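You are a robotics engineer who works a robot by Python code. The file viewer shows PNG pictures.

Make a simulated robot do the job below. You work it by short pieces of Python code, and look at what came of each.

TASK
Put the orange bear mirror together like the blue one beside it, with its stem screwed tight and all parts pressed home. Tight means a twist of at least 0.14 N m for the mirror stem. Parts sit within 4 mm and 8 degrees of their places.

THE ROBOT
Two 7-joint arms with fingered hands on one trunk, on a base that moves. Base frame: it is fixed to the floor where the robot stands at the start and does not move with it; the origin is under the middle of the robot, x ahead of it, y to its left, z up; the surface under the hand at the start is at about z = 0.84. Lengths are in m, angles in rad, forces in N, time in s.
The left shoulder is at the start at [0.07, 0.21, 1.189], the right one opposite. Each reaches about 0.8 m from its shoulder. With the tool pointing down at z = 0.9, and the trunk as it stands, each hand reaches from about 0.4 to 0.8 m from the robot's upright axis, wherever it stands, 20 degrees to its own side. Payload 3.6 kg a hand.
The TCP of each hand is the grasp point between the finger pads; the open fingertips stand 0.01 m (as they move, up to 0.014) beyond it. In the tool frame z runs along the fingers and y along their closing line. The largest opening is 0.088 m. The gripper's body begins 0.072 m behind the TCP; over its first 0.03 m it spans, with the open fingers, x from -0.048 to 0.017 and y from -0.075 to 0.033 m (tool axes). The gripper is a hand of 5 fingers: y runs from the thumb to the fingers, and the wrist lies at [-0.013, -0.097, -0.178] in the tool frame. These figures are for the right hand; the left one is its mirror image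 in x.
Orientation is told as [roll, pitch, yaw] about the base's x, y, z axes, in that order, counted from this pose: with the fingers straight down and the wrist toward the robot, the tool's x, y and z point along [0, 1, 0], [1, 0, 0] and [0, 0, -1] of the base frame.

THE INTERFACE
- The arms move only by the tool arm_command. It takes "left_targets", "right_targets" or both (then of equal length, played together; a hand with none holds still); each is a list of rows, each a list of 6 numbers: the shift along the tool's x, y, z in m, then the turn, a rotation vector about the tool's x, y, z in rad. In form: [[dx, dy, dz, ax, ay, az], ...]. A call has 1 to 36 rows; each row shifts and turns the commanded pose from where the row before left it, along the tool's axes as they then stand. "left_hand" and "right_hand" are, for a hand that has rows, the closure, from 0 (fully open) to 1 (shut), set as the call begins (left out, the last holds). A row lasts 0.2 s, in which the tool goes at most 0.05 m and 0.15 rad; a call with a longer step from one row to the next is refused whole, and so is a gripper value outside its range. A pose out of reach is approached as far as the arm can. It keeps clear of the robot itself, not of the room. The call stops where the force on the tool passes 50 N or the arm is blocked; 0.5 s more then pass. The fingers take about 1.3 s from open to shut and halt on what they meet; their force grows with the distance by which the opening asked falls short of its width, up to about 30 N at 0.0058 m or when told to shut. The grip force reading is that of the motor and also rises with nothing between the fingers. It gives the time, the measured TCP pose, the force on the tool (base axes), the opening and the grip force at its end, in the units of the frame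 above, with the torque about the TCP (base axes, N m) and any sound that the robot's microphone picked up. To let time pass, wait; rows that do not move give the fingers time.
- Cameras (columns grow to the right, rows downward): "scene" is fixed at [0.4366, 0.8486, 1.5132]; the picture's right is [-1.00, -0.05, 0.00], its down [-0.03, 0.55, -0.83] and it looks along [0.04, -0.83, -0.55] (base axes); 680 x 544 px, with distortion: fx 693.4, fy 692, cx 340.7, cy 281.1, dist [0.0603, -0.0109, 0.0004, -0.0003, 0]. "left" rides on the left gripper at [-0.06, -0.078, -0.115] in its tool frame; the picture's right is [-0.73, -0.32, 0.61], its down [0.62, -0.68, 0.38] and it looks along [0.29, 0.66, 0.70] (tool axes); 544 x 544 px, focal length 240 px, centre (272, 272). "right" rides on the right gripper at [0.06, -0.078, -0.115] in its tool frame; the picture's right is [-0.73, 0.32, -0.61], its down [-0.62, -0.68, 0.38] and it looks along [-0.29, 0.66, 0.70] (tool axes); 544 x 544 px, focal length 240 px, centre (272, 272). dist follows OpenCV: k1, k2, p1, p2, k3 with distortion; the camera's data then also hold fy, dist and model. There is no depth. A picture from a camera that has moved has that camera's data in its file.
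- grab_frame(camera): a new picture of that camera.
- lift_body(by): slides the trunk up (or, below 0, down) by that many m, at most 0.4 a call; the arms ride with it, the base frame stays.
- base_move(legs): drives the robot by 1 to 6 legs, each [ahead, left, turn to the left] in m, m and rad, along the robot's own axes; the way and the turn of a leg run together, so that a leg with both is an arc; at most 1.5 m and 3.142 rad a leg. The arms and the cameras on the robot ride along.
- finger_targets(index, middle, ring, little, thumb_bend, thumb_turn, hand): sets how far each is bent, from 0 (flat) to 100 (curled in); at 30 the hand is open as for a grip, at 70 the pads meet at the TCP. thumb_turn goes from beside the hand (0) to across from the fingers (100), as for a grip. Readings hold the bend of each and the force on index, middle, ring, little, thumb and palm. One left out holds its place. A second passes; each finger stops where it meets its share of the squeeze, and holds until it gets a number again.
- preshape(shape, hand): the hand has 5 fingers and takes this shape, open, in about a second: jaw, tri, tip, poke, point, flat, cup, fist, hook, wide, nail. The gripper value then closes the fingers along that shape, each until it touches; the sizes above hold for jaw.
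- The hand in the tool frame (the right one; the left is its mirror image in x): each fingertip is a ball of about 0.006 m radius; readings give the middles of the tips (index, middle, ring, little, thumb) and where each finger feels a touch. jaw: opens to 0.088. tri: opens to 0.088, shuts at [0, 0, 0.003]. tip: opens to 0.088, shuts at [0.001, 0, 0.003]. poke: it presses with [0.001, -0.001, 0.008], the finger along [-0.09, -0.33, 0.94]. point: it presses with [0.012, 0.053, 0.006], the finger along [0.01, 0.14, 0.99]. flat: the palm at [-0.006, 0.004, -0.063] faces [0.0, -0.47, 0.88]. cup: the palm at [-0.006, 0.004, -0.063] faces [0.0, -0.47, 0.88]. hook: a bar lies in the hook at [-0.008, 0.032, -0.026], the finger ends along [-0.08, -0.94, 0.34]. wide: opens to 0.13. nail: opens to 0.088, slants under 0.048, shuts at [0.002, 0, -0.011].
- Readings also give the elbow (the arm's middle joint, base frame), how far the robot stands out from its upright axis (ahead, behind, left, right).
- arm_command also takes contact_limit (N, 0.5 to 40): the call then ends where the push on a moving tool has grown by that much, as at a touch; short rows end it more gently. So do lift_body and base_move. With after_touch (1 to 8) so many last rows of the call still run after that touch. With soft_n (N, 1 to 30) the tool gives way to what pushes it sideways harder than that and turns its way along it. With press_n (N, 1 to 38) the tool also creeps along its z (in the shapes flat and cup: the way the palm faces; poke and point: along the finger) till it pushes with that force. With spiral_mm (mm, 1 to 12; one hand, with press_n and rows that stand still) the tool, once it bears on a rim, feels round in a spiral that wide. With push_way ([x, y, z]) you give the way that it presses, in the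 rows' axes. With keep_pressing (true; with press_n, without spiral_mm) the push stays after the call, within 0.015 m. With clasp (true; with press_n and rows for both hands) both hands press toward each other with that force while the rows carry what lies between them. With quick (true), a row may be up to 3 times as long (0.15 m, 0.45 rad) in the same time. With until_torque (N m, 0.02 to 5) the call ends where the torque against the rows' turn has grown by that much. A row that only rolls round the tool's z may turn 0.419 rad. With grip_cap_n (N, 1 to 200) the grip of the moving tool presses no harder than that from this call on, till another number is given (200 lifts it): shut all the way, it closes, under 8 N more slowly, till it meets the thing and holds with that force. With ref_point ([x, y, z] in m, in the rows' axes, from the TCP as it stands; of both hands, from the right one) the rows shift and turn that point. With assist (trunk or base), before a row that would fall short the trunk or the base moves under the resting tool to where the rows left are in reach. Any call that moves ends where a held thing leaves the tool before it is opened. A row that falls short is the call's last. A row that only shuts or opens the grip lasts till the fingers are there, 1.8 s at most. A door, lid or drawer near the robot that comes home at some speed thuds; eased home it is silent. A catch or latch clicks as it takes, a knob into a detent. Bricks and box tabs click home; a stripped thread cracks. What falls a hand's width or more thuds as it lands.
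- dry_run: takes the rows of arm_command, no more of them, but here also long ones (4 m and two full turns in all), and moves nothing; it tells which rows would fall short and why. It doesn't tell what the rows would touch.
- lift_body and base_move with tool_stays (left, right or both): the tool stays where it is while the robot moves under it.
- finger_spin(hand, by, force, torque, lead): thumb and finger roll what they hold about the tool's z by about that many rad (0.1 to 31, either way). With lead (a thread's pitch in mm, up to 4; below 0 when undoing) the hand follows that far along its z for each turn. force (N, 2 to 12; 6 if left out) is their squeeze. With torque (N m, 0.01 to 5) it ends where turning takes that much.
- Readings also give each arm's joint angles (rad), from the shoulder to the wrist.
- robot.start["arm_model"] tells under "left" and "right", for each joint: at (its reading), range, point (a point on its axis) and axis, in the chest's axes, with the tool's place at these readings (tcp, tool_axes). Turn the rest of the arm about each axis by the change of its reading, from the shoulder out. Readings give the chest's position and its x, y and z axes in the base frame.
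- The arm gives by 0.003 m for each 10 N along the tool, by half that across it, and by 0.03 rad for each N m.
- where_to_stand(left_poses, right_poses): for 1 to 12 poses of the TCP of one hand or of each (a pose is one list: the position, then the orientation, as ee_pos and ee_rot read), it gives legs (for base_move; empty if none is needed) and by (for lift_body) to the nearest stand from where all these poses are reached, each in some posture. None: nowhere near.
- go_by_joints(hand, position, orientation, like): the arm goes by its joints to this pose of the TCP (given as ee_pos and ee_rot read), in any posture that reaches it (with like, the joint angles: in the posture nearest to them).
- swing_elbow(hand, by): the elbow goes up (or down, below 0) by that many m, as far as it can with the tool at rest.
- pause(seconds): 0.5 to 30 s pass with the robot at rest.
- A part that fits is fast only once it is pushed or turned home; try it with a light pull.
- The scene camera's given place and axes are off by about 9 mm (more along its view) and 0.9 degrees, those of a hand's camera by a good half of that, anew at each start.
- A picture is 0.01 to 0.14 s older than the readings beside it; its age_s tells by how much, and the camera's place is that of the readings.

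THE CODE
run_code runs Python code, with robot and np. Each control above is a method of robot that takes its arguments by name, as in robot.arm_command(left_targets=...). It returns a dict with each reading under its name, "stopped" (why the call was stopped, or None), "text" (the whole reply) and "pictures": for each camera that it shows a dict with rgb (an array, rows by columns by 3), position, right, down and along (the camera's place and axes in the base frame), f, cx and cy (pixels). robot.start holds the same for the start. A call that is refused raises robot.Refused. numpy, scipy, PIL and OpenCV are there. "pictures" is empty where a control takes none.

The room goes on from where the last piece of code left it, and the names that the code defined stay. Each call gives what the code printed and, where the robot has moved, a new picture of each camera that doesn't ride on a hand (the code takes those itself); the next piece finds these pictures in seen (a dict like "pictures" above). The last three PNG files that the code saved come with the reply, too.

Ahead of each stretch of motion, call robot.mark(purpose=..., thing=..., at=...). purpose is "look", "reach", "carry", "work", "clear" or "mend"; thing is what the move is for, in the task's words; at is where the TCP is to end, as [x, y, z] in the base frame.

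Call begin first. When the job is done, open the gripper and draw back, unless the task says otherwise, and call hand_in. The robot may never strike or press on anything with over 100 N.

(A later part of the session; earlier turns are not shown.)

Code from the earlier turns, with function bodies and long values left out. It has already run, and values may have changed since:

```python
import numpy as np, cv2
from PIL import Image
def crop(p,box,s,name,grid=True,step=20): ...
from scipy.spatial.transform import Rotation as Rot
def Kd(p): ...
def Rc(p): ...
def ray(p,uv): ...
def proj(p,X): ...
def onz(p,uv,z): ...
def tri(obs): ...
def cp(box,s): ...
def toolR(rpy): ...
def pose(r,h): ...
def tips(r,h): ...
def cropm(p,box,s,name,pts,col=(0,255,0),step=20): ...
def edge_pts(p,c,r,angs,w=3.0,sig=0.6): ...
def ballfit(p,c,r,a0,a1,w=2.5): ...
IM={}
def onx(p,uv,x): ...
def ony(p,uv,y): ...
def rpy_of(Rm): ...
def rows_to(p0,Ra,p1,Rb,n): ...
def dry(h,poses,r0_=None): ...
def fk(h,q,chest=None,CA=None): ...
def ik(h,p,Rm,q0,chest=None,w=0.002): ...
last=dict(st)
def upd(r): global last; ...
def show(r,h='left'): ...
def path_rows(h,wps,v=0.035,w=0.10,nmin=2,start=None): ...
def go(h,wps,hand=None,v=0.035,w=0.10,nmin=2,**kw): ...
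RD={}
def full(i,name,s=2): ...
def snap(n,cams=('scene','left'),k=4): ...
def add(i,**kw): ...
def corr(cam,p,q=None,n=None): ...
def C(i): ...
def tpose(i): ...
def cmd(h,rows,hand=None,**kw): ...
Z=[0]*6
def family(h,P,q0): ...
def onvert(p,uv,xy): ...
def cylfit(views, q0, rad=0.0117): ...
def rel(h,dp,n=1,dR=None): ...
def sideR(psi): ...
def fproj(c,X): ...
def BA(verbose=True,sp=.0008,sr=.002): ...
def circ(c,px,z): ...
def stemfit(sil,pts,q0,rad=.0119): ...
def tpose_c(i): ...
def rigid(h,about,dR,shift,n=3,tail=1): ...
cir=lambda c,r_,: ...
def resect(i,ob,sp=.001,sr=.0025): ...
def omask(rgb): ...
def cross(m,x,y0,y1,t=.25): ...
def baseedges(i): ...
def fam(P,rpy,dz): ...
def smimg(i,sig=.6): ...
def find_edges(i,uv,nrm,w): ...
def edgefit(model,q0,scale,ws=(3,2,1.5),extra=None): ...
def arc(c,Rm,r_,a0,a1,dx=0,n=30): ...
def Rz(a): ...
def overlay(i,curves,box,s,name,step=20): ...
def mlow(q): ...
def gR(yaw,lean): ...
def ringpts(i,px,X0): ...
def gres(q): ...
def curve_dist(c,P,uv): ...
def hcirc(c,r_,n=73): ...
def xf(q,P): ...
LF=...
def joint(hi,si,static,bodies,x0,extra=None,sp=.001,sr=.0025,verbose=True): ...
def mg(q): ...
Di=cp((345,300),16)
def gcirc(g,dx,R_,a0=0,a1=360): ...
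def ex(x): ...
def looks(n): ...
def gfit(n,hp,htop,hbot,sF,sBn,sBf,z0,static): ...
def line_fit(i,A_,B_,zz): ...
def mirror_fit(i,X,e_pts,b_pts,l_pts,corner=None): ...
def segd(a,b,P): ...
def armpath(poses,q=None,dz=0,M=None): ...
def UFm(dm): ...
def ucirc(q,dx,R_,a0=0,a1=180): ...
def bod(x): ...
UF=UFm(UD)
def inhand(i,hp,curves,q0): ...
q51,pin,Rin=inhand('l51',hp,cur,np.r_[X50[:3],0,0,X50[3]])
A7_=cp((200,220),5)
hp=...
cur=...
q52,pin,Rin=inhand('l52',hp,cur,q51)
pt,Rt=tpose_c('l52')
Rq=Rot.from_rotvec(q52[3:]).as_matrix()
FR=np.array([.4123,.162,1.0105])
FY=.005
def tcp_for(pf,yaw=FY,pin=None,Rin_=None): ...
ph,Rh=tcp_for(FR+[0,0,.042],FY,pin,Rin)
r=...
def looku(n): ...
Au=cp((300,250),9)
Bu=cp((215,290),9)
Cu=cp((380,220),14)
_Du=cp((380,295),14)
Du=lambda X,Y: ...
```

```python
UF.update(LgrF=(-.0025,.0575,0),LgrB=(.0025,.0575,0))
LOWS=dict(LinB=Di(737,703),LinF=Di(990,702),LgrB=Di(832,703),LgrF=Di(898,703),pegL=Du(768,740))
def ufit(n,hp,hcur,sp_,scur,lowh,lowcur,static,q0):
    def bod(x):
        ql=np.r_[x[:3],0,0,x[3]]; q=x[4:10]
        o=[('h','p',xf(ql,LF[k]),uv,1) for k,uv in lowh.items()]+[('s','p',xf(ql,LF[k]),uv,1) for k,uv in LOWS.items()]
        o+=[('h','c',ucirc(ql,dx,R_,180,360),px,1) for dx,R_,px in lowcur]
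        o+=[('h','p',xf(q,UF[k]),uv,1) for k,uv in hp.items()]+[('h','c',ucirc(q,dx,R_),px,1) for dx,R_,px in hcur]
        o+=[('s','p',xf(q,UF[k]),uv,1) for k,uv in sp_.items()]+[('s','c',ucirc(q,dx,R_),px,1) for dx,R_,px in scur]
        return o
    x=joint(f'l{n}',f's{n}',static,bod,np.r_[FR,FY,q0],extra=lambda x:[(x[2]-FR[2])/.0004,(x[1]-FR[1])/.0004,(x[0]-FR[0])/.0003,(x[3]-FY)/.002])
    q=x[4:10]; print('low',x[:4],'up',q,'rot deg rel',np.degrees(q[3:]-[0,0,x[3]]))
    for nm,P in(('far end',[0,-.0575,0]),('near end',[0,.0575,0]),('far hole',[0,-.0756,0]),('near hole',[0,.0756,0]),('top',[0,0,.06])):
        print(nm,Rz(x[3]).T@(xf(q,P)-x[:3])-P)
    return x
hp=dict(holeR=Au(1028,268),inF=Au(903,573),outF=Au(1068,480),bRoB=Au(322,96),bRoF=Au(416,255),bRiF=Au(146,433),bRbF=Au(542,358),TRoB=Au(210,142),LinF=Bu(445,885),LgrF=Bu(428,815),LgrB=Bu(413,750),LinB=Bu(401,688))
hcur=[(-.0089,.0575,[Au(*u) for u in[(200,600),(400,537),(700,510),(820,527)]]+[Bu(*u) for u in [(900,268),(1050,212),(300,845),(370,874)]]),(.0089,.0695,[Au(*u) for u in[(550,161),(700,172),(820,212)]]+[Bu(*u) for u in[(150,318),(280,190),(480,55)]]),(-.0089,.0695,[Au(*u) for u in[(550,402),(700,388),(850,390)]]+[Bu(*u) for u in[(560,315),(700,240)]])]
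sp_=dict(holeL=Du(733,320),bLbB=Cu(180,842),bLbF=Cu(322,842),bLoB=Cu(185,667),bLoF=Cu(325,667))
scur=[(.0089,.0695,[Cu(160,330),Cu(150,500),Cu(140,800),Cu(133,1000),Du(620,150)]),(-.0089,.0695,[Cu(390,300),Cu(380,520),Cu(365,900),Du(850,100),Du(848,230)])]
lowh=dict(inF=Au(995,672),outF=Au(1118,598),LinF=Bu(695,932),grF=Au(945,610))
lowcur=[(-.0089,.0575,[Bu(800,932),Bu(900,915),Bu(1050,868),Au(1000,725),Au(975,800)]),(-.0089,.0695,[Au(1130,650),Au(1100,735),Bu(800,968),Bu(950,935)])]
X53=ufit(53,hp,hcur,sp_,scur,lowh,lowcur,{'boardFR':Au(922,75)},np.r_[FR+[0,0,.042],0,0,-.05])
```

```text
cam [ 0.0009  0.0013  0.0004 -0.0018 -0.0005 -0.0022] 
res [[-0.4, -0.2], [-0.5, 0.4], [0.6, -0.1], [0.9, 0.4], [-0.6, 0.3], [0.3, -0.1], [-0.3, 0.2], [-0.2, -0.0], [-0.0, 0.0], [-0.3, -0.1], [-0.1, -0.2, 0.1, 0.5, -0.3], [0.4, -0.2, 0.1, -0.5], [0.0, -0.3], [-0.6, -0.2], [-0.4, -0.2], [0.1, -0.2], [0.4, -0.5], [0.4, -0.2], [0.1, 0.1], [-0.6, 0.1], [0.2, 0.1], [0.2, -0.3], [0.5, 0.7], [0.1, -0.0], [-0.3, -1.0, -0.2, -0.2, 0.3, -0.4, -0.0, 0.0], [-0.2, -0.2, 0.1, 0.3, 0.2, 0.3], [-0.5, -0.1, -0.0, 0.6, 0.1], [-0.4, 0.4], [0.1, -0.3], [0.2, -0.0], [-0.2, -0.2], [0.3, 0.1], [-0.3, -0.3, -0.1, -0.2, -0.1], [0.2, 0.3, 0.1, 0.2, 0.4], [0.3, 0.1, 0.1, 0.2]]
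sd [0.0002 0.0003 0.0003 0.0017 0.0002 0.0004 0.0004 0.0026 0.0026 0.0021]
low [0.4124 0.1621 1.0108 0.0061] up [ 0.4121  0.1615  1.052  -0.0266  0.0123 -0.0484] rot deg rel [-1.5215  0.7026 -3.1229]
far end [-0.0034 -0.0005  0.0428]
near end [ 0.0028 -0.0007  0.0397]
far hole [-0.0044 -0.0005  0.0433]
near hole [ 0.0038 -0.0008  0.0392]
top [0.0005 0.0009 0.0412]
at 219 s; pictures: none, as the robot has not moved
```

```python
def ucorr(X,h,dy=0,gain=1.,n=4,tail=2):
    q=X[4:10]; Q=(Rot.from_rotvec([0,0,X[3]])*Rot.from_rotvec(q[3:]).inv()).as_rotvec()*gain
    pc,_=tpose_c(f'l{NN}'); pm,_=pose(last,'left')
    return rigid('left',q[:3]+pm-pc,Q,X[:3]+[0,dy,h]-q[:3],n,tail)
NN=53
r=cmd('left',ucorr(X53,.029,n=5),contact_limit=3)
snap(54); looku(54)
```

```text
t 220.1 stop None | left [0.4126, 0.1593, 1.1061] [0.019, -0.009, 0.074] F [-0.2, 0.8, -1.2] M [-0.06, -0.02, -0.04] gap 0.0105 grip 14.5 ff [7.0, 6.0, 0.1, 0.0, 13.2, 0.0]
    ['left_mean force: [0.13, 0.41, -0.48]', 'left_touch: [[-0.0062, 0.0064, 0.0029], [0.0083, 0.0074, 0.0031], -, -, [-0.0004, -0.0111, 0.0023]]', 'right_mean force: [0.12, -0.32, 0.1]', "left joints allow a turn about the tool's z of: [2.269, -1.396]"]
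at 220 s; pictures: scene, a.png, b.png, c.png
```

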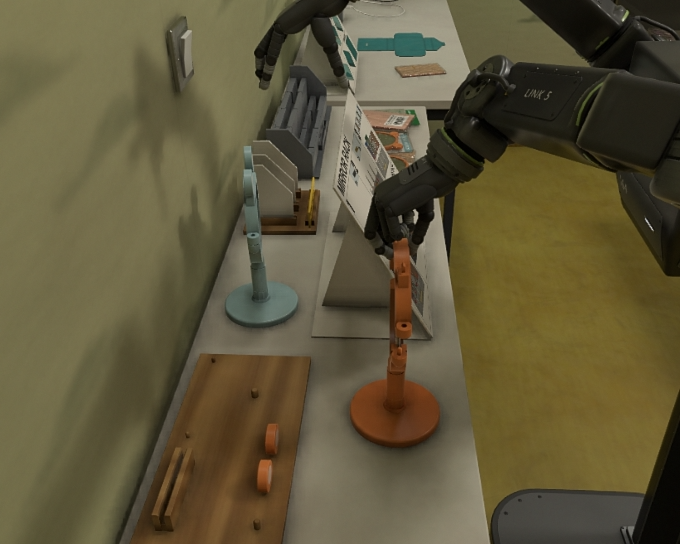

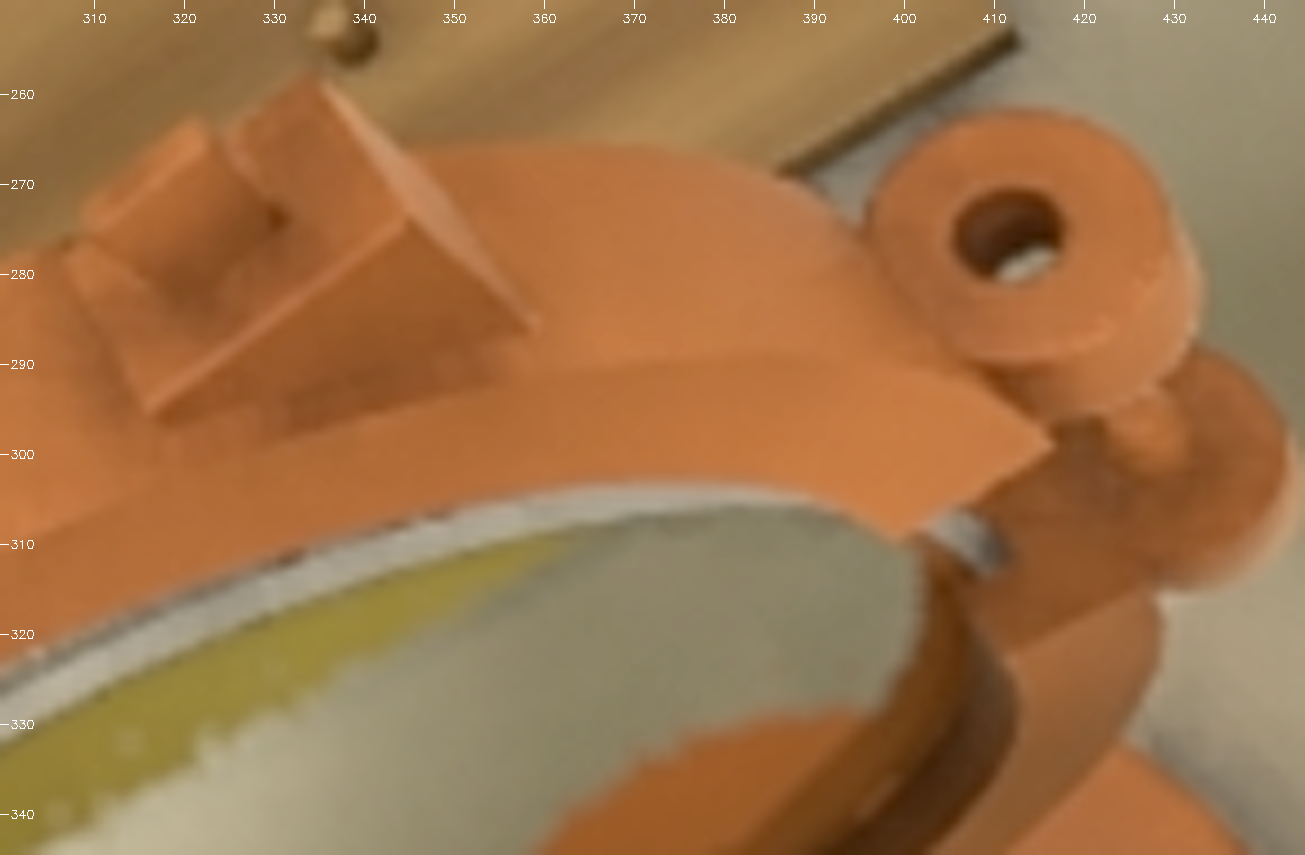

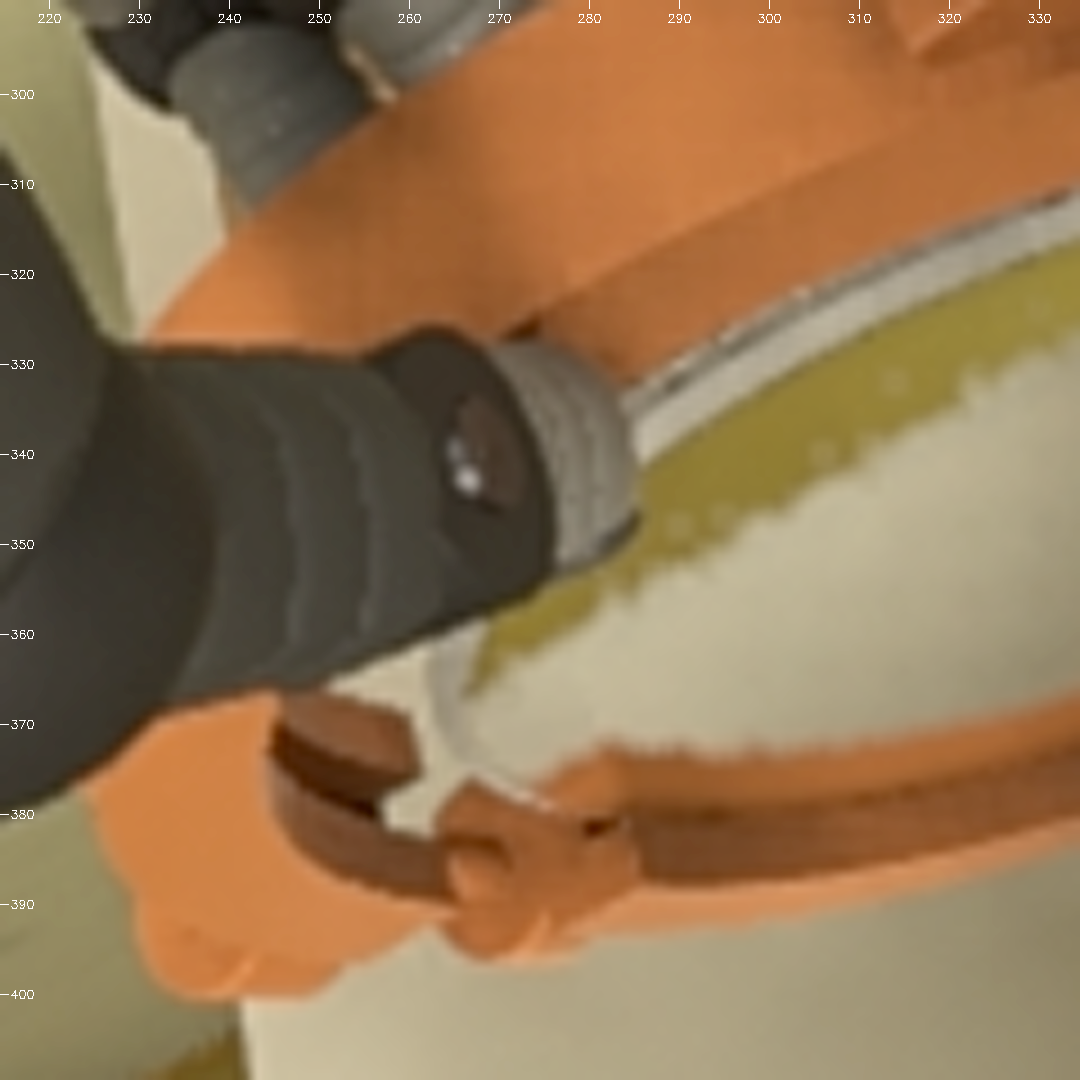

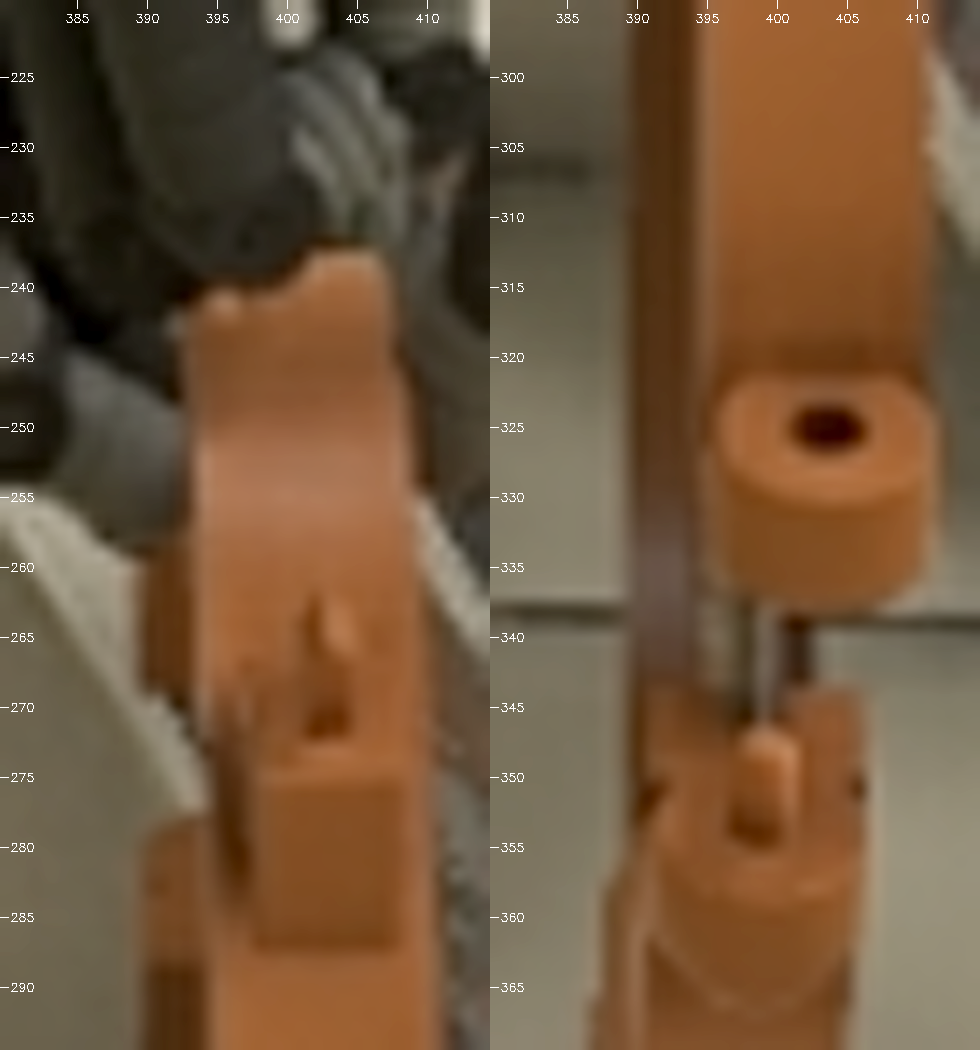

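```python
hp=dict(holeR=Au(1009,236),inF=Au(895,543),outF=Au(1055,443),bRoB=Au(316,72),bRoF=Au(408,222),bRiF=Au(148,410),bRbF=Au(543,325),TRoB=Au(197,117),LgrB=Bu(420,775),LinB=Bu(408,714),LgrF=Bu(437,838))
hcur=[(-.0089,.0575,[Au(*u) for u in[(200,578),(400,513),(700,481),(820,499)]]+[Bu(*u) for u in [(900,245),(1050,190),(300,855),(370,888)]]),(.0089,.0695,[Au(*u) for u in[(550,140),(700,153),(820,197)]]+[Bu(*u) for u in[(160,315),(280,185),(480,47)]]),(-.0089,.0695,[Au(*u) for u in[(550,370),(700,354),(850,355)]]+[Bu(*u) for u in[(560,305),(700,222)]])]
sp_=dict(holeL=Du(828,427),bLbB=Cu(250,950),bLbF=Cu(397,950),bLoB=Cu(255,775),bLoF=Cu(402,772))
scur=[(.0089,.0695,[Cu(192,450),Cu(196,600),Cu(205,850),Cu(208,1000),Du(700,150)]),(-.0089,.0695,[Cu(408,430),Cu(420,600),Cu(438,900),Du(932,100),Du(932,300)])]
lowh=dict(inF=Au(1008,655),outF=Au(1145,585),LinF=Bu(641,880),grF=Au(962,590))
lowcur=[(-.0089,.0575,[Bu(750,882),Bu(900,866),Bu(1050,828),Au(1018,715),Au(990,800)]),(-.0089,.0695,[Au(1163,640),Au(1130,725),Bu(750,928),Bu(950,888)])]
X54=ufit(54,hp,hcur,sp_,scur,lowh,lowcur,{'boardFR':Au(1015,28)},np.r_[FR+[0,0,.03],0,0,.03])
print(last['left_fingertips'],RD['l53']['left_fingertips'],last['left_bend'])
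```

```text
cam [-0.0003  0.0013  0.0004 -0.0024 -0.0017 -0.0022] 
res [[-0.5, -0.3], [-0.6, 0.5], [0.7, -0.4], [0.7, 0.9], [-1.0, 0.1], [0.2, -0.1], [-0.4, 0.2], [-0.2, -0.0], [-0.1, 0.0], [-0.4, -0.1], [0.6, 0.0, 0.0, 0.4, -0.7], [0.3, 0.1, -0.3, -0.3], [0.0, -0.3], [-0.4, -0.0], [-0.3, 0.3], [-0.4, -0.4], [0.5, -0.6], [0.2, -0.5], [-0.8, 0.3], [0.1, -0.3], [0.7, 0.3], [0.1, -0.5], [0.4, -0.6], [-0.4, -0.8, -0.2, -0.3, -0.2, -0.3, -0.0, 0.3], [0.1, 0.0, 0.1, 0.2, -0.3, 0.3], [-0.3, -0.0, -0.1, 0.7, 0.0], [-0.5, 0.3], [0.2, -0.1], [-0.1, -0.2], [0.2, 0.0], [0.1, 0.1], [0.0, -0.3, -0.4, -0.4, -0.4], [0.1, -0.1, 0.2, 0.2, 0.3], [0.2, 0.0, 0.1, 0.1]]
sd [0.0002 0.0003 0.0003 0.0017 0.0002 0.0003 0.0004 0.0026 0.0028 0.0023]
low [0.4124 0.162  1.0107 0.0054] up [ 0.4114  0.1624  1.0403 -0.0016  0.0005  0.0432] rot deg rel [-0.0925  0.0294  2.1702]
far end [0.0012 0.0004 0.0297]
near end [-0.0032  0.0003  0.0295]
far hole [0.0019 0.0004 0.0297]
near hole [-0.0039  0.0003  0.0295]
top [-0.001   0.0005  0.0296]
[[-0.0066, 0.0107, 0.003], [0.0083, 0.0111, 0.0037], [0.021, -0.0044, -0.0544], [0.0304, -0.0047, -0.0591], [0.0005, -0.014, 0.0029]] [[-0.0066, 0.0107, 0.003], [0.0083, 0.0111, 0.0037], [0.021, -0.0044, -0.0544], [0.0304, -0.0047, -0.0591], [0.0015, -0.0142, 0.0033]] [66.0, 65.0, 100.0, 100.0, 64.0, 100.0]
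at 220 s; pictures: none, as the robot has not moved
```

```python
NN=54
r=cmd('left',ucorr(X54,.029,dy=-.0015,gain=.9,n=6),contact_limit=3)
print(r['left_fingertips'])
snap(55); looku(55)
```

```text
t 221.9 stop None | left [0.4132, 0.1581, 1.1058] [0.02, -0.008, 0.038] F [-1.2, 0.0, -0.3] M [0.0, 0.04, 0.02] gap 0.0105 grip 14.1 ff [6.8, 6.1, 0.1, 0.0, 13.2, 0.0]
    ['left_mean force: [0.08, -0.03, -0.89]', 'left_touch: [[-0.0062, 0.0065, 0.0031], [0.0075, 0.0082, 0.0031], -, -, [-0.0004, -0.0105, 0.0024]]', 'right_mean force: [-0.26, -0.52, 0.23]', "left joints allow a turn about the tool's z of: [2.269, -1.396]"]
[[-0.0066, 0.0107, 0.003], [0.0083, 0.0111, 0.0037], [0.021, -0.0044, -0.0544], [0.0304, -0.0047, -0.0591], [-0.0009, -0.0136, 0.0033]]
at 222 s; pictures: scene, a.png, b.png, c.png
```

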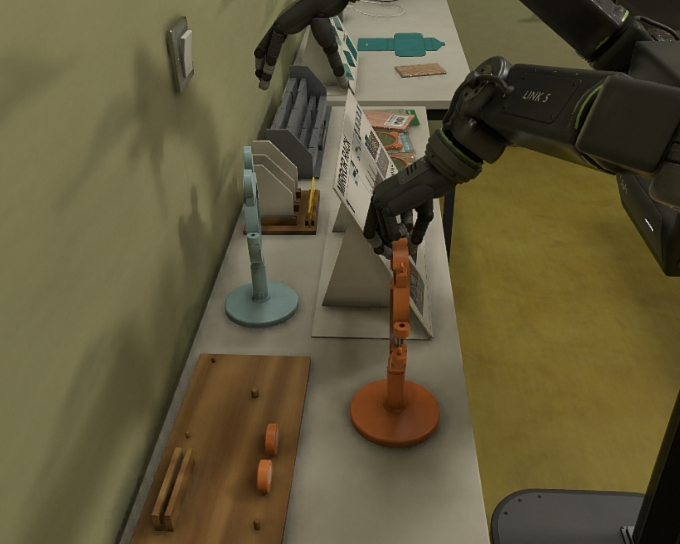

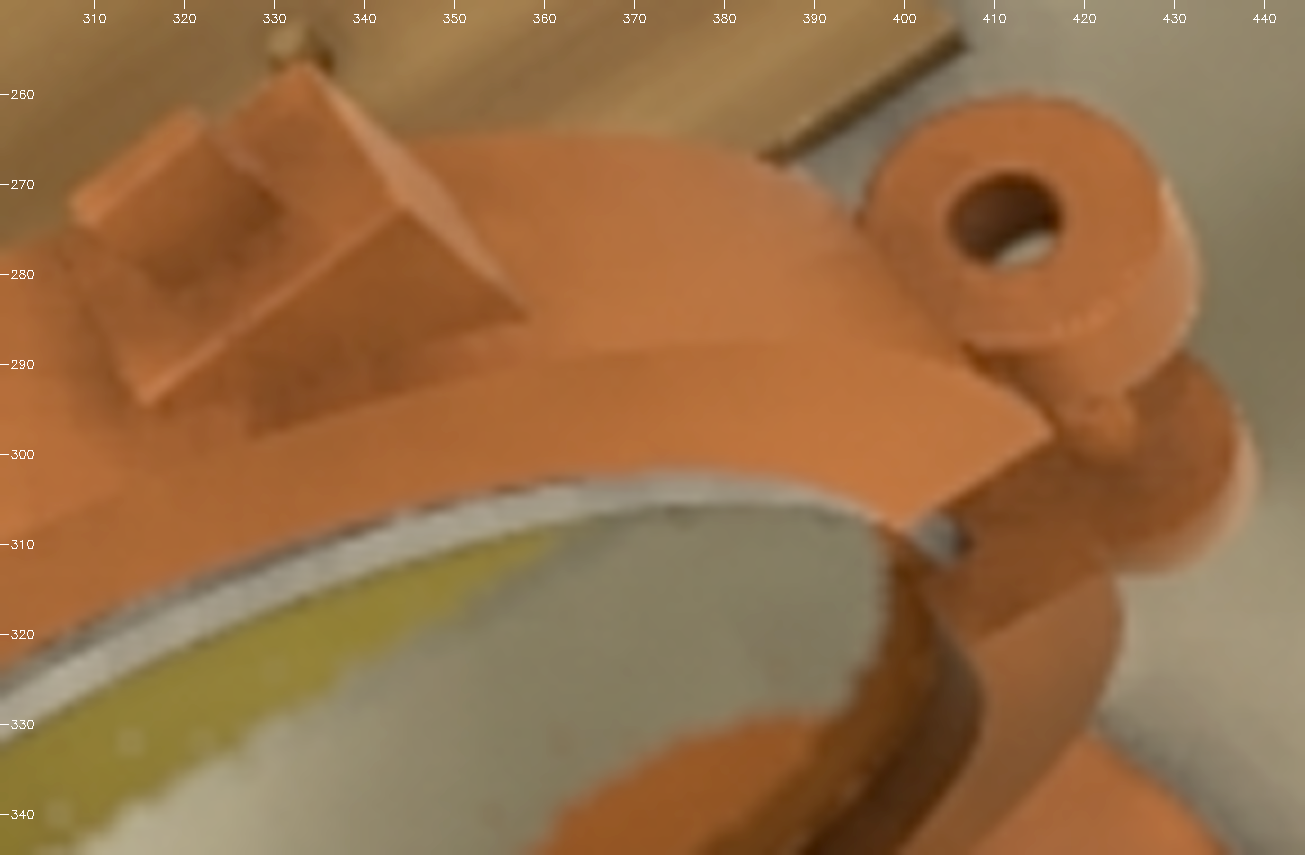

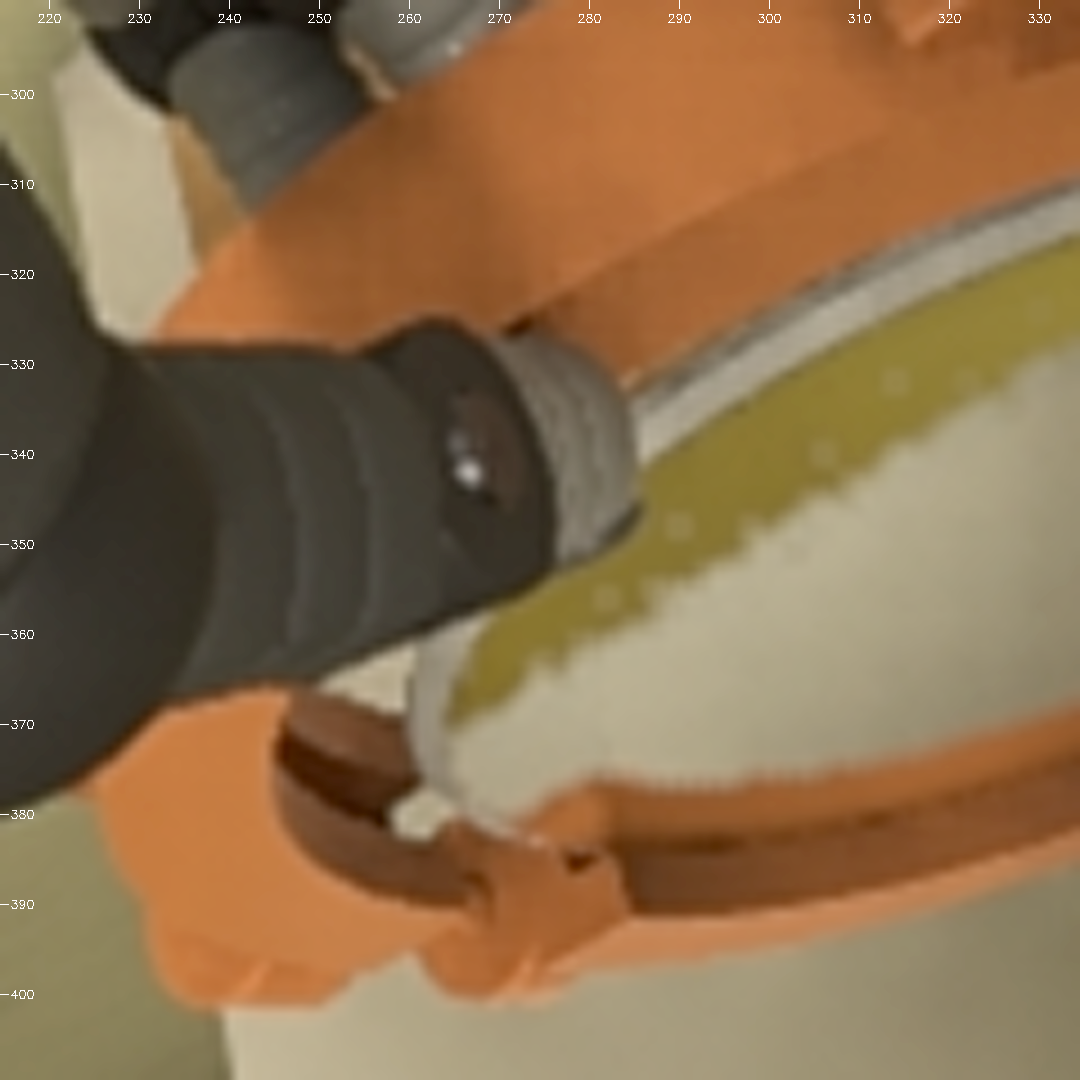

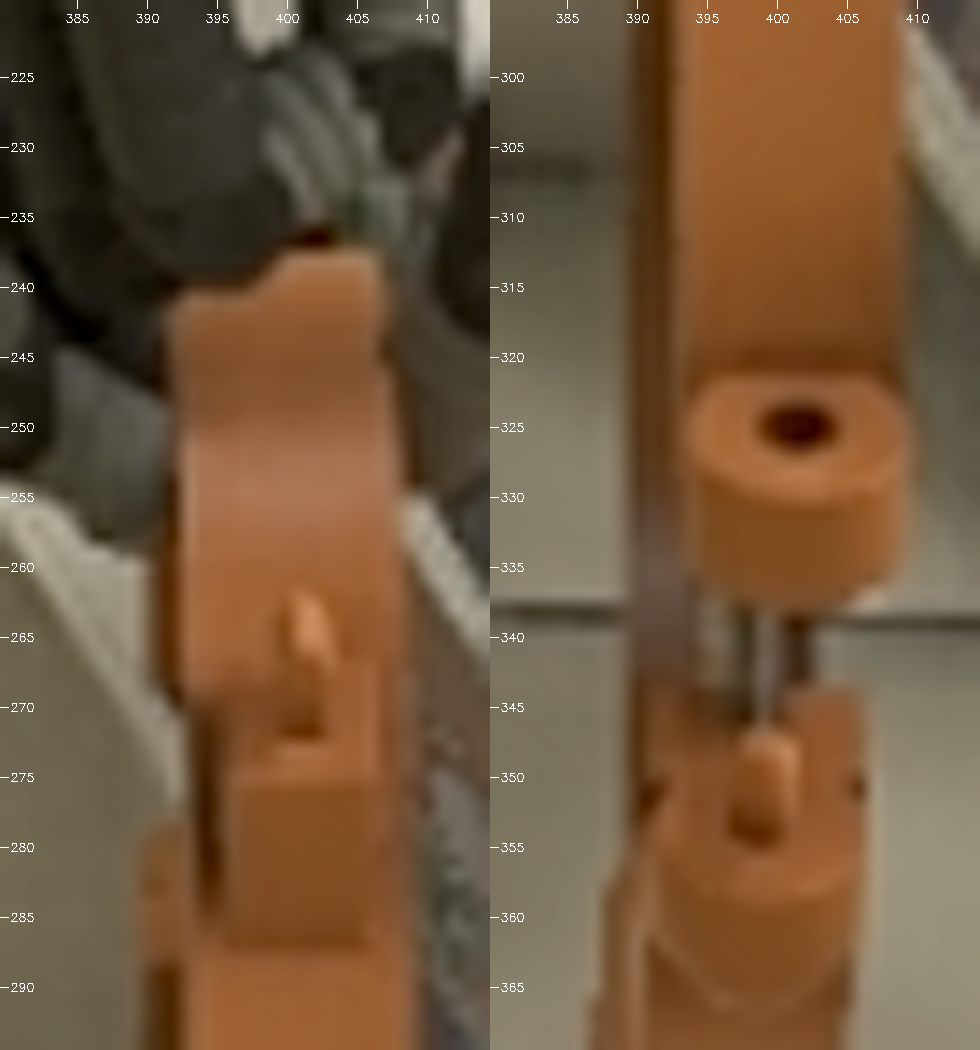

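```python
hp=dict(holeR=Au(1005,219),inF=Au(897,530),outF=Au(1055,432),bRoB=Au(311,61),bRoF=Au(402,205),bRiF=Au(142,400),bRbF=Au(533,320),TRoB=Au(193,107),LgrB=Bu(424,780),LinB=Bu(410,716))
hcur=[(-.0089,.0575,[Au(*u) for u in[(200,570),(400,503),(700,469),(820,486)]]+[Bu(*u) for u in [(900,237),(1050,181),(305,857),(375,893)]]),(.0089,.0695,[Au(*u) for u in[(550,129),(700,140),(820,183)]]+[Bu(*u) for u in[(165,313),(285,180),(480,43)]]),(-.0089,.0695,[Au(*u) for u in[(550,358),(700,341),(850,343)]]+[Bu(*u) for u in[(560,298),(700,215)]])]
sp_=dict(holeL=Du(798,426),bLbB=Cu(225,950),bLbF=Cu(367,950),bLoB=Cu(230,775),bLoF=Cu(372,773))
scur=[(.0089,.0695,[Cu(176,450),Cu(178,600),Cu(183,850),Cu(184,1000),Du(676,150)]),(-.0089,.0695,[Cu(394,430),Cu(402,600),Cu(412,900),Du(903,100),Du(903,300)])]
lowh=dict(inF=Au(968,640),outF=Au(1108,570),LinF=Bu(630,912),grF=Au(922,577))
lowcur=[(-.0089,.0575,[Bu(750,912),Bu(900,890),Bu(1050,848),Au(981,715),Au(950,800)]),(-.0089,.0695,[Au(1122,630),Au(1090,720),Bu(750,956),Bu(950,910)])]
X55=ufit(55,hp,hcur,sp_,scur,lowh,lowcur,{'boardFR':Au(962,32)},np.r_[FR+[0,0,.03],0,0,.03])
```

```text
cam [ 0.0005  0.0004 -0.0001 -0.0003 -0.0017 -0.0025] 
res [[-0.8, -0.3], [-0.2, 0.8], [0.2, -0.6], [0.6, 0.9], [-0.8, 0.4], [0.3, -0.1], [-0.3, 0.2], [-0.2, -0.0], [-0.0, 0.0], [-0.3, -0.1], [0.5, -0.2, -0.4, 0.6, -0.4], [0.5, 0.1, -0.1, -0.4], [0.2, -0.0], [-0.5, 0.1], [-0.3, -0.1], [-0.6, -0.3], [0.6, -0.0], [0.5, -0.4], [-0.1, -0.4], [-0.2, -0.3], [0.9, 0.1], [0.5, -0.4], [-0.4, -0.8, -0.2, -0.3, -0.2, -0.3, 0.1, 0.1], [0.1, -0.2, -0.2, 0.4, -0.2, 0.4], [-0.3, 0.0, 0.1, 0.6, 0.0], [-0.7, 0.2], [0.1, -0.2], [0.2, -0.2], [0.0, 0.1], [0.2, 0.2], [-0.2, -0.3, -0.2, -0.2, -0.1], [-0.0, -0.0, 0.2, 0.2, 0.4], [0.3, 0.2, 0.2, 0.3]]
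sd [0.0002 0.0003 0.0003 0.0019 0.0002 0.0004 0.0004 0.0028 0.003  0.0024]
low [0.4124 0.1622 1.0108 0.0065] up [ 0.4118  0.1603  1.0394 -0.0089  0.0047  0.0164] rot deg rel [-0.5103  0.2708  0.5675]
far end [-0.     -0.0019  0.0291]
near end [-0.0012 -0.0019  0.0281]
far hole [ 0.0002 -0.0019  0.0293]
near hole [-0.0013 -0.0019  0.028 ]
top [-0.0003 -0.0014  0.0286]
at 222 s; pictures: none, as the robot has not moved
```

```python
NN=55
pc,_=tpose_c('l55'); pm,_=pose(last,'left')
rows=rigid('left',X55[4:7]+pm-pc,[0,0,-.013],[.0009,0,-.001],3,0)+rel('left',[0,0,-.006],4)+[Z,Z]
r=cmd('left',rows,contact_limit=2.5)
print(r['left_fingertips'])
snap(56); looku(56)
```

```text
t 223.9 stop None | left [0.4147, 0.1574, 1.0978] [0.018, -0.006, 0.03] F [-0.2, -0.3, 0.1] M [-0.03, 0.0, 0.01] gap 0.0106 grip 14.5 ff [6.9, 6.5, 0.0, 0.0, 14.1, 0.0]
    ['left_mean force: [0.03, -0.06, -0.78]', 'left_touch: [[-0.0079, 0.007, 0.0021], [0.0092, 0.007, 0.0026], -, -, [0.0009, -0.0102, 0.002]]', 'right_mean force: [0.03, -0.07, 0.09]', "left joints allow a turn about the tool's z of: [2.269, -1.571]"]
[[-0.0084, 0.009, 0.003], [0.0088, 0.0108, 0.0034], [0.021, -0.0044, -0.0544], [0.0304, -0.0047, -0.0591], [-0.0006, -0.0128, 0.0016]]
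at 224 s; pictures: scene, a.png, b.png, c.png
```

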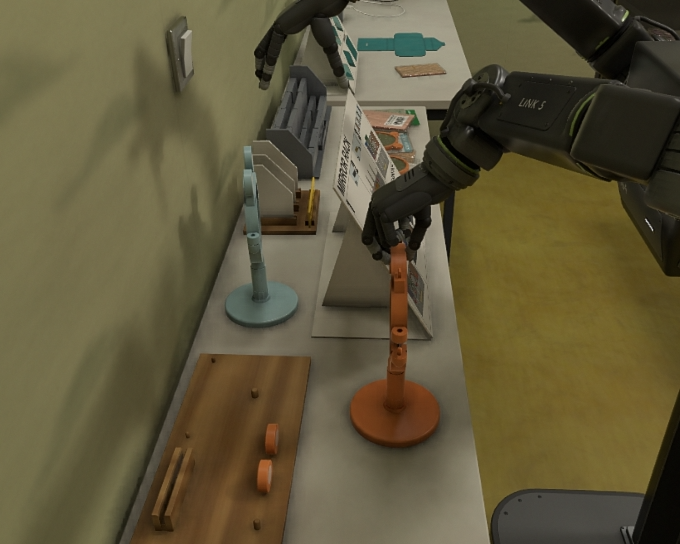

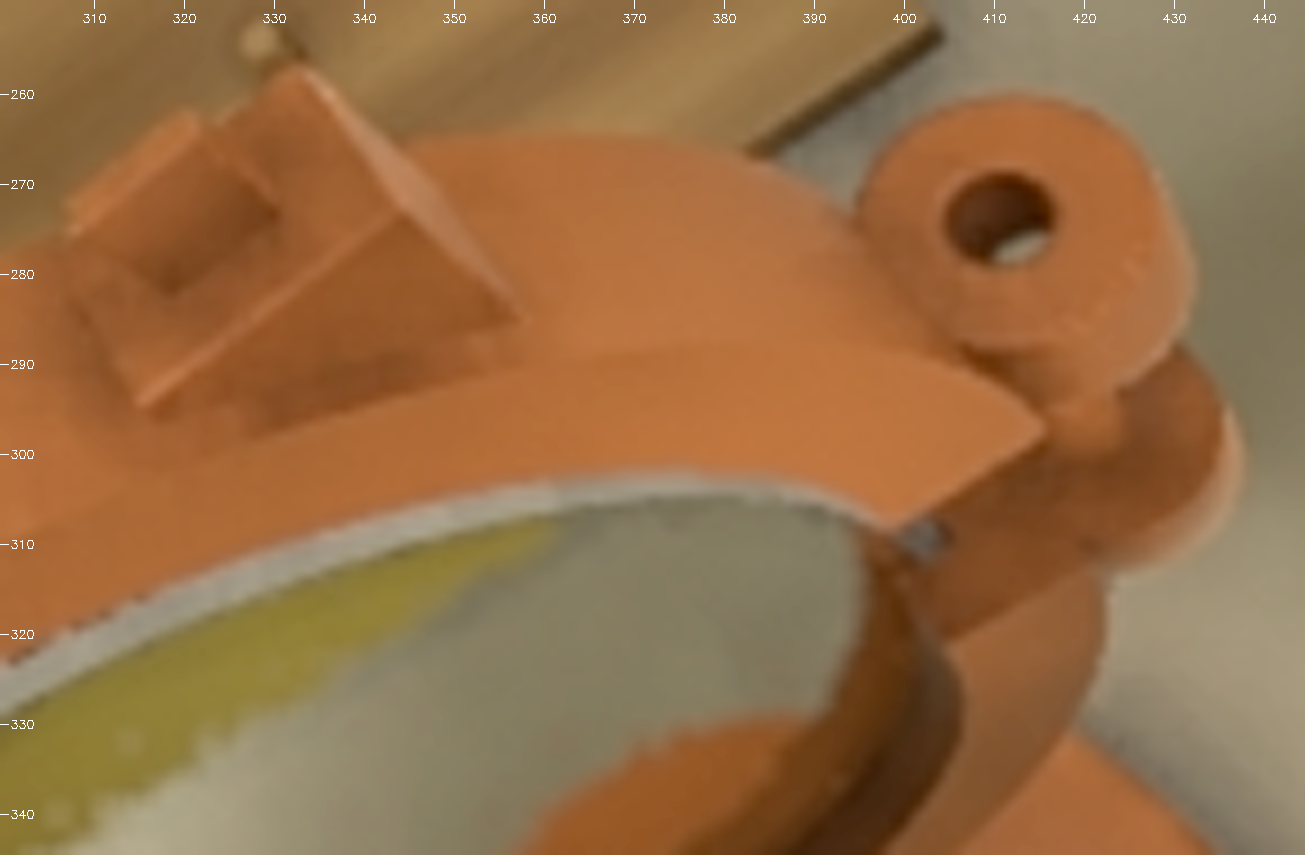

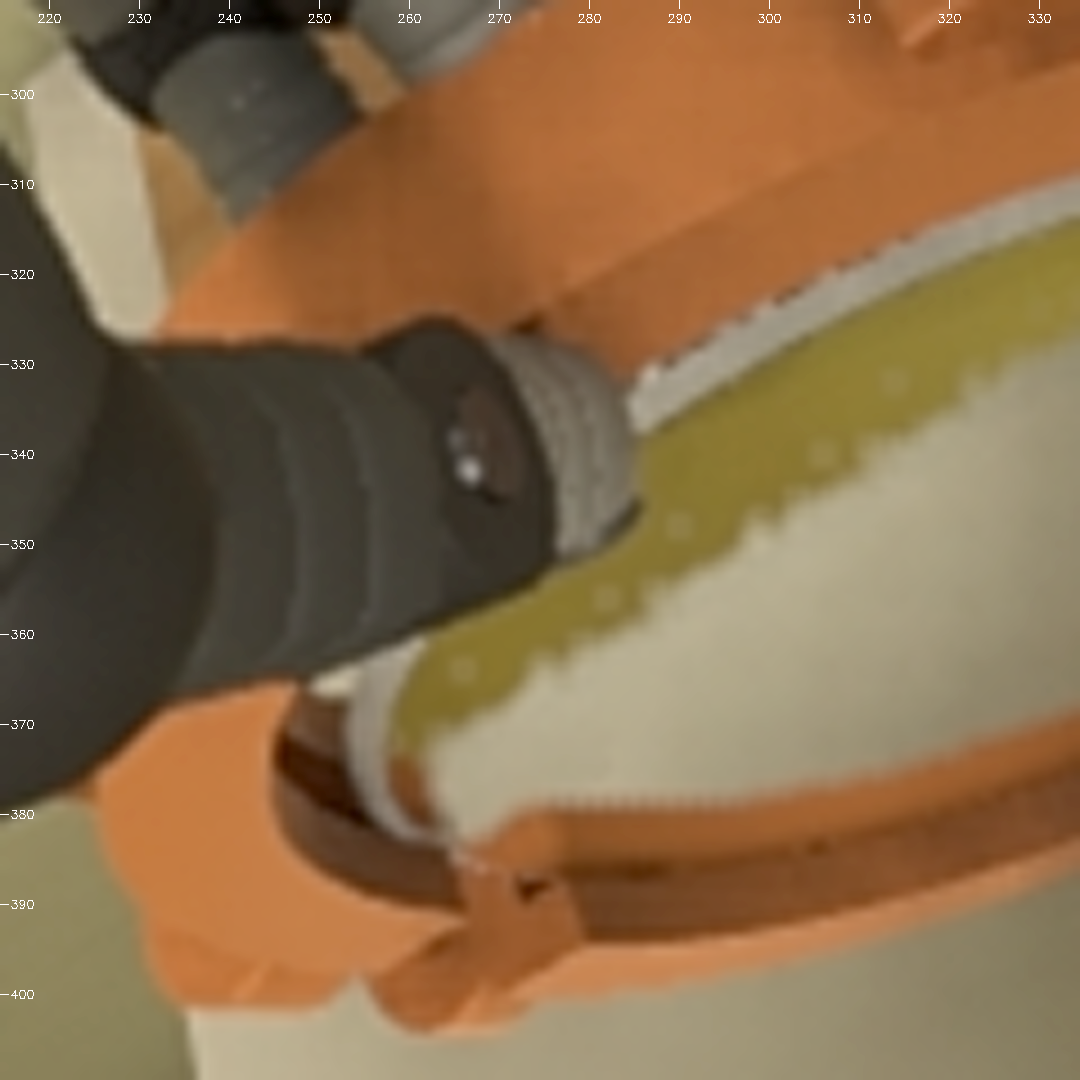

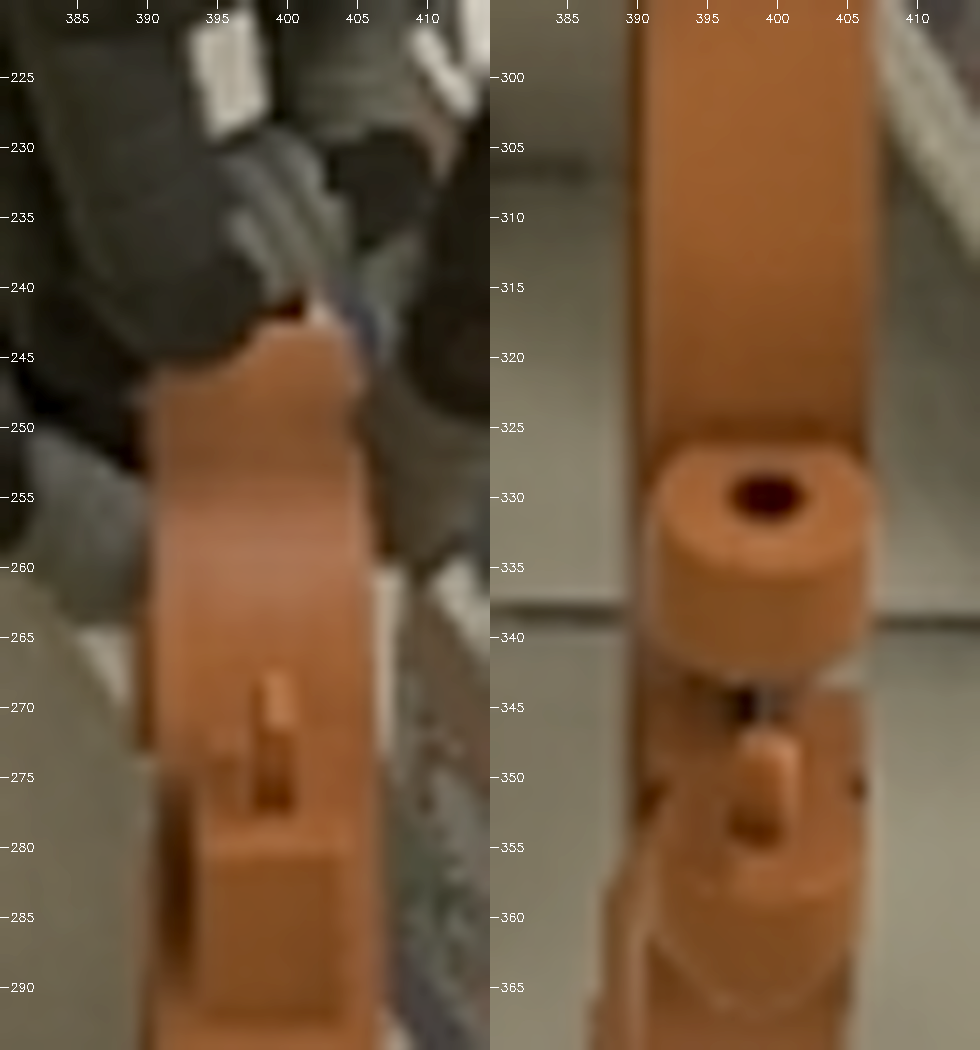

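```python
hp=dict(holeR=Au(1001,218),inF=Au(890,530),outF=Au(1047,430),bRoB=Au(306,61),bRoF=Au(399,208),bRiF=Au(137,404),bRbF=Au(528,320),TRoB=Au(191,108))
hcur=[(-.0089,.0575,[Au(*u) for u in[(200,570),(400,503),(700,470),(820,488)]]+[Bu(*u) for u in [(900,238),(1050,182),(305,857),(375,893)]]),(.0089,.0695,[Au(*u) for u in[(550,130),(700,141),(820,186)]]+[Bu(*u) for u in[(167,313),(285,183),(480,45)]]),(-.0089,.0695,[Au(*u) for u in[(550,358),(700,341),(850,345)]]+[Bu(*u) for u in[(560,300),(700,217)]])]
sp_=dict(holeL=Du(767,497),bLbB=Cu(195,1022),bLbF=Cu(340,1022),bLoB=Cu(198,850),bLoF=Cu(345,848))
scur=[(.0089,.0695,[Cu(150,480),Cu(152,600),Cu(152,850),Cu(152,1000),Du(645,150)]),(-.0089,.0695,[Cu(364,480),Cu(376,620),Cu(385,900),Du(876,100),Du(874,300)])]
lowh=dict(inF=Au(945,642),outF=Au(1093,568),LinF=Bu(585,938),grF=Au(903,578))
lowcur=[(-.0089,.0575,[Bu(750,935),Bu(900,908),Bu(1050,862),Au(963,715),Au(930,800)]),(-.0089,.0695,[Au(1107,620),Au(1072,720),Bu(750,980),Bu(950,927)])]
X56=ufit(56,hp,hcur,sp_,scur,lowh,lowcur,{'boardFR':Au(938,22)},np.r_[FR+[0,0,.022],0,0,.01])
```

```text
cam [ 0.0008  0.0011 -0.0001 -0.0005 -0.0019 -0.0013] 
res [[-0.5, 0.2], [-0.0, 0.7], [-0.2, -0.7], [0.8, 1.2], [-1.2, 0.2], [0.4, -0.1], [-0.2, 0.2], [-0.1, -0.0], [0.1, 0.1], [-0.2, -0.1], [0.3, -0.4, -0.7, 0.4, 0.0], [0.3, 0.4, -0.5, -0.7], [0.0, -0.0], [-0.1, -0.1], [0.1, -0.1], [-0.6, -0.0], [0.3, -0.2], [0.8, -0.6], [-0.0, -0.3], [-0.5, -0.0], [-0.4, -0.8, -0.0, -0.1, -0.2, -0.2, -0.0, 0.3], [0.0, -0.3, -0.2, 0.1, -0.4, 0.2], [-0.2, 0.1, 0.3, 0.5, 0.0], [-0.7, 0.1], [0.1, -0.2], [-0.0, -0.1], [0.2, 0.1], [-0.0, 0.2], [-0.1, -0.2, -0.4, -0.4, -0.2], [-0.1, 0.3, 0.5, 0.5, 0.5], [0.3, 0.3, -0.1, 0.3]]
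sd [0.0002 0.0003 0.0003 0.0018 0.0002 0.0004 0.0004 0.0028 0.0034 0.0025]
low [0.4123 0.1623 1.0108 0.0065] up [ 0.4137  0.1594  1.0321 -0.0135  0.0055  0.0109] rot deg rel [-0.7734  0.3179  0.2519]
far end [ 0.0017 -0.0028  0.022 ]
near end [ 0.0012 -0.0029  0.0205]
far hole [ 0.0018 -0.0028  0.0223]
near hole [ 0.0011 -0.0029  0.0203]
top [ 0.0018 -0.002   0.0213]
at 224 s; pictures: none, as the robot has not moved
```

```python
NN=56
pc,_=tpose_c('l56'); pm,_=pose(last,'left')
rows=rigid('left',X56[4:7]+pm-pc,[.012,-.003,-.003],[-.0011,.0022,0],4,2)
r=cmd('left',rows,contact_limit=2.5)
snap(57); looku(57)
```

```text
t 225.5 stop None | left [0.4134, 0.1589, 1.0982] [0.034, -0.013, 0.02] F [0.1, 0.1, 0.2] M [0.01, 0.04, 0.01] gap 0.0099 grip 14.4 ff [6.0, 6.6, 0.0, 0.0, 12.6, 0.1]
    ['left_mean force: [0.52, 0.19, -0.28]', 'left_touch: [[-0.0078, 0.0069, 0.0029], [0.0072, 0.0078, 0.0031], -, -, [0.0014, -0.0112, 0.0021]]', 'right_mean force: [0.33, -0.07, -0.23]', "left joints allow a turn about the tool's z of: [2.269, -1.396]"]
at 226 s; pictures: scene, a.png, b.png, c.png
```

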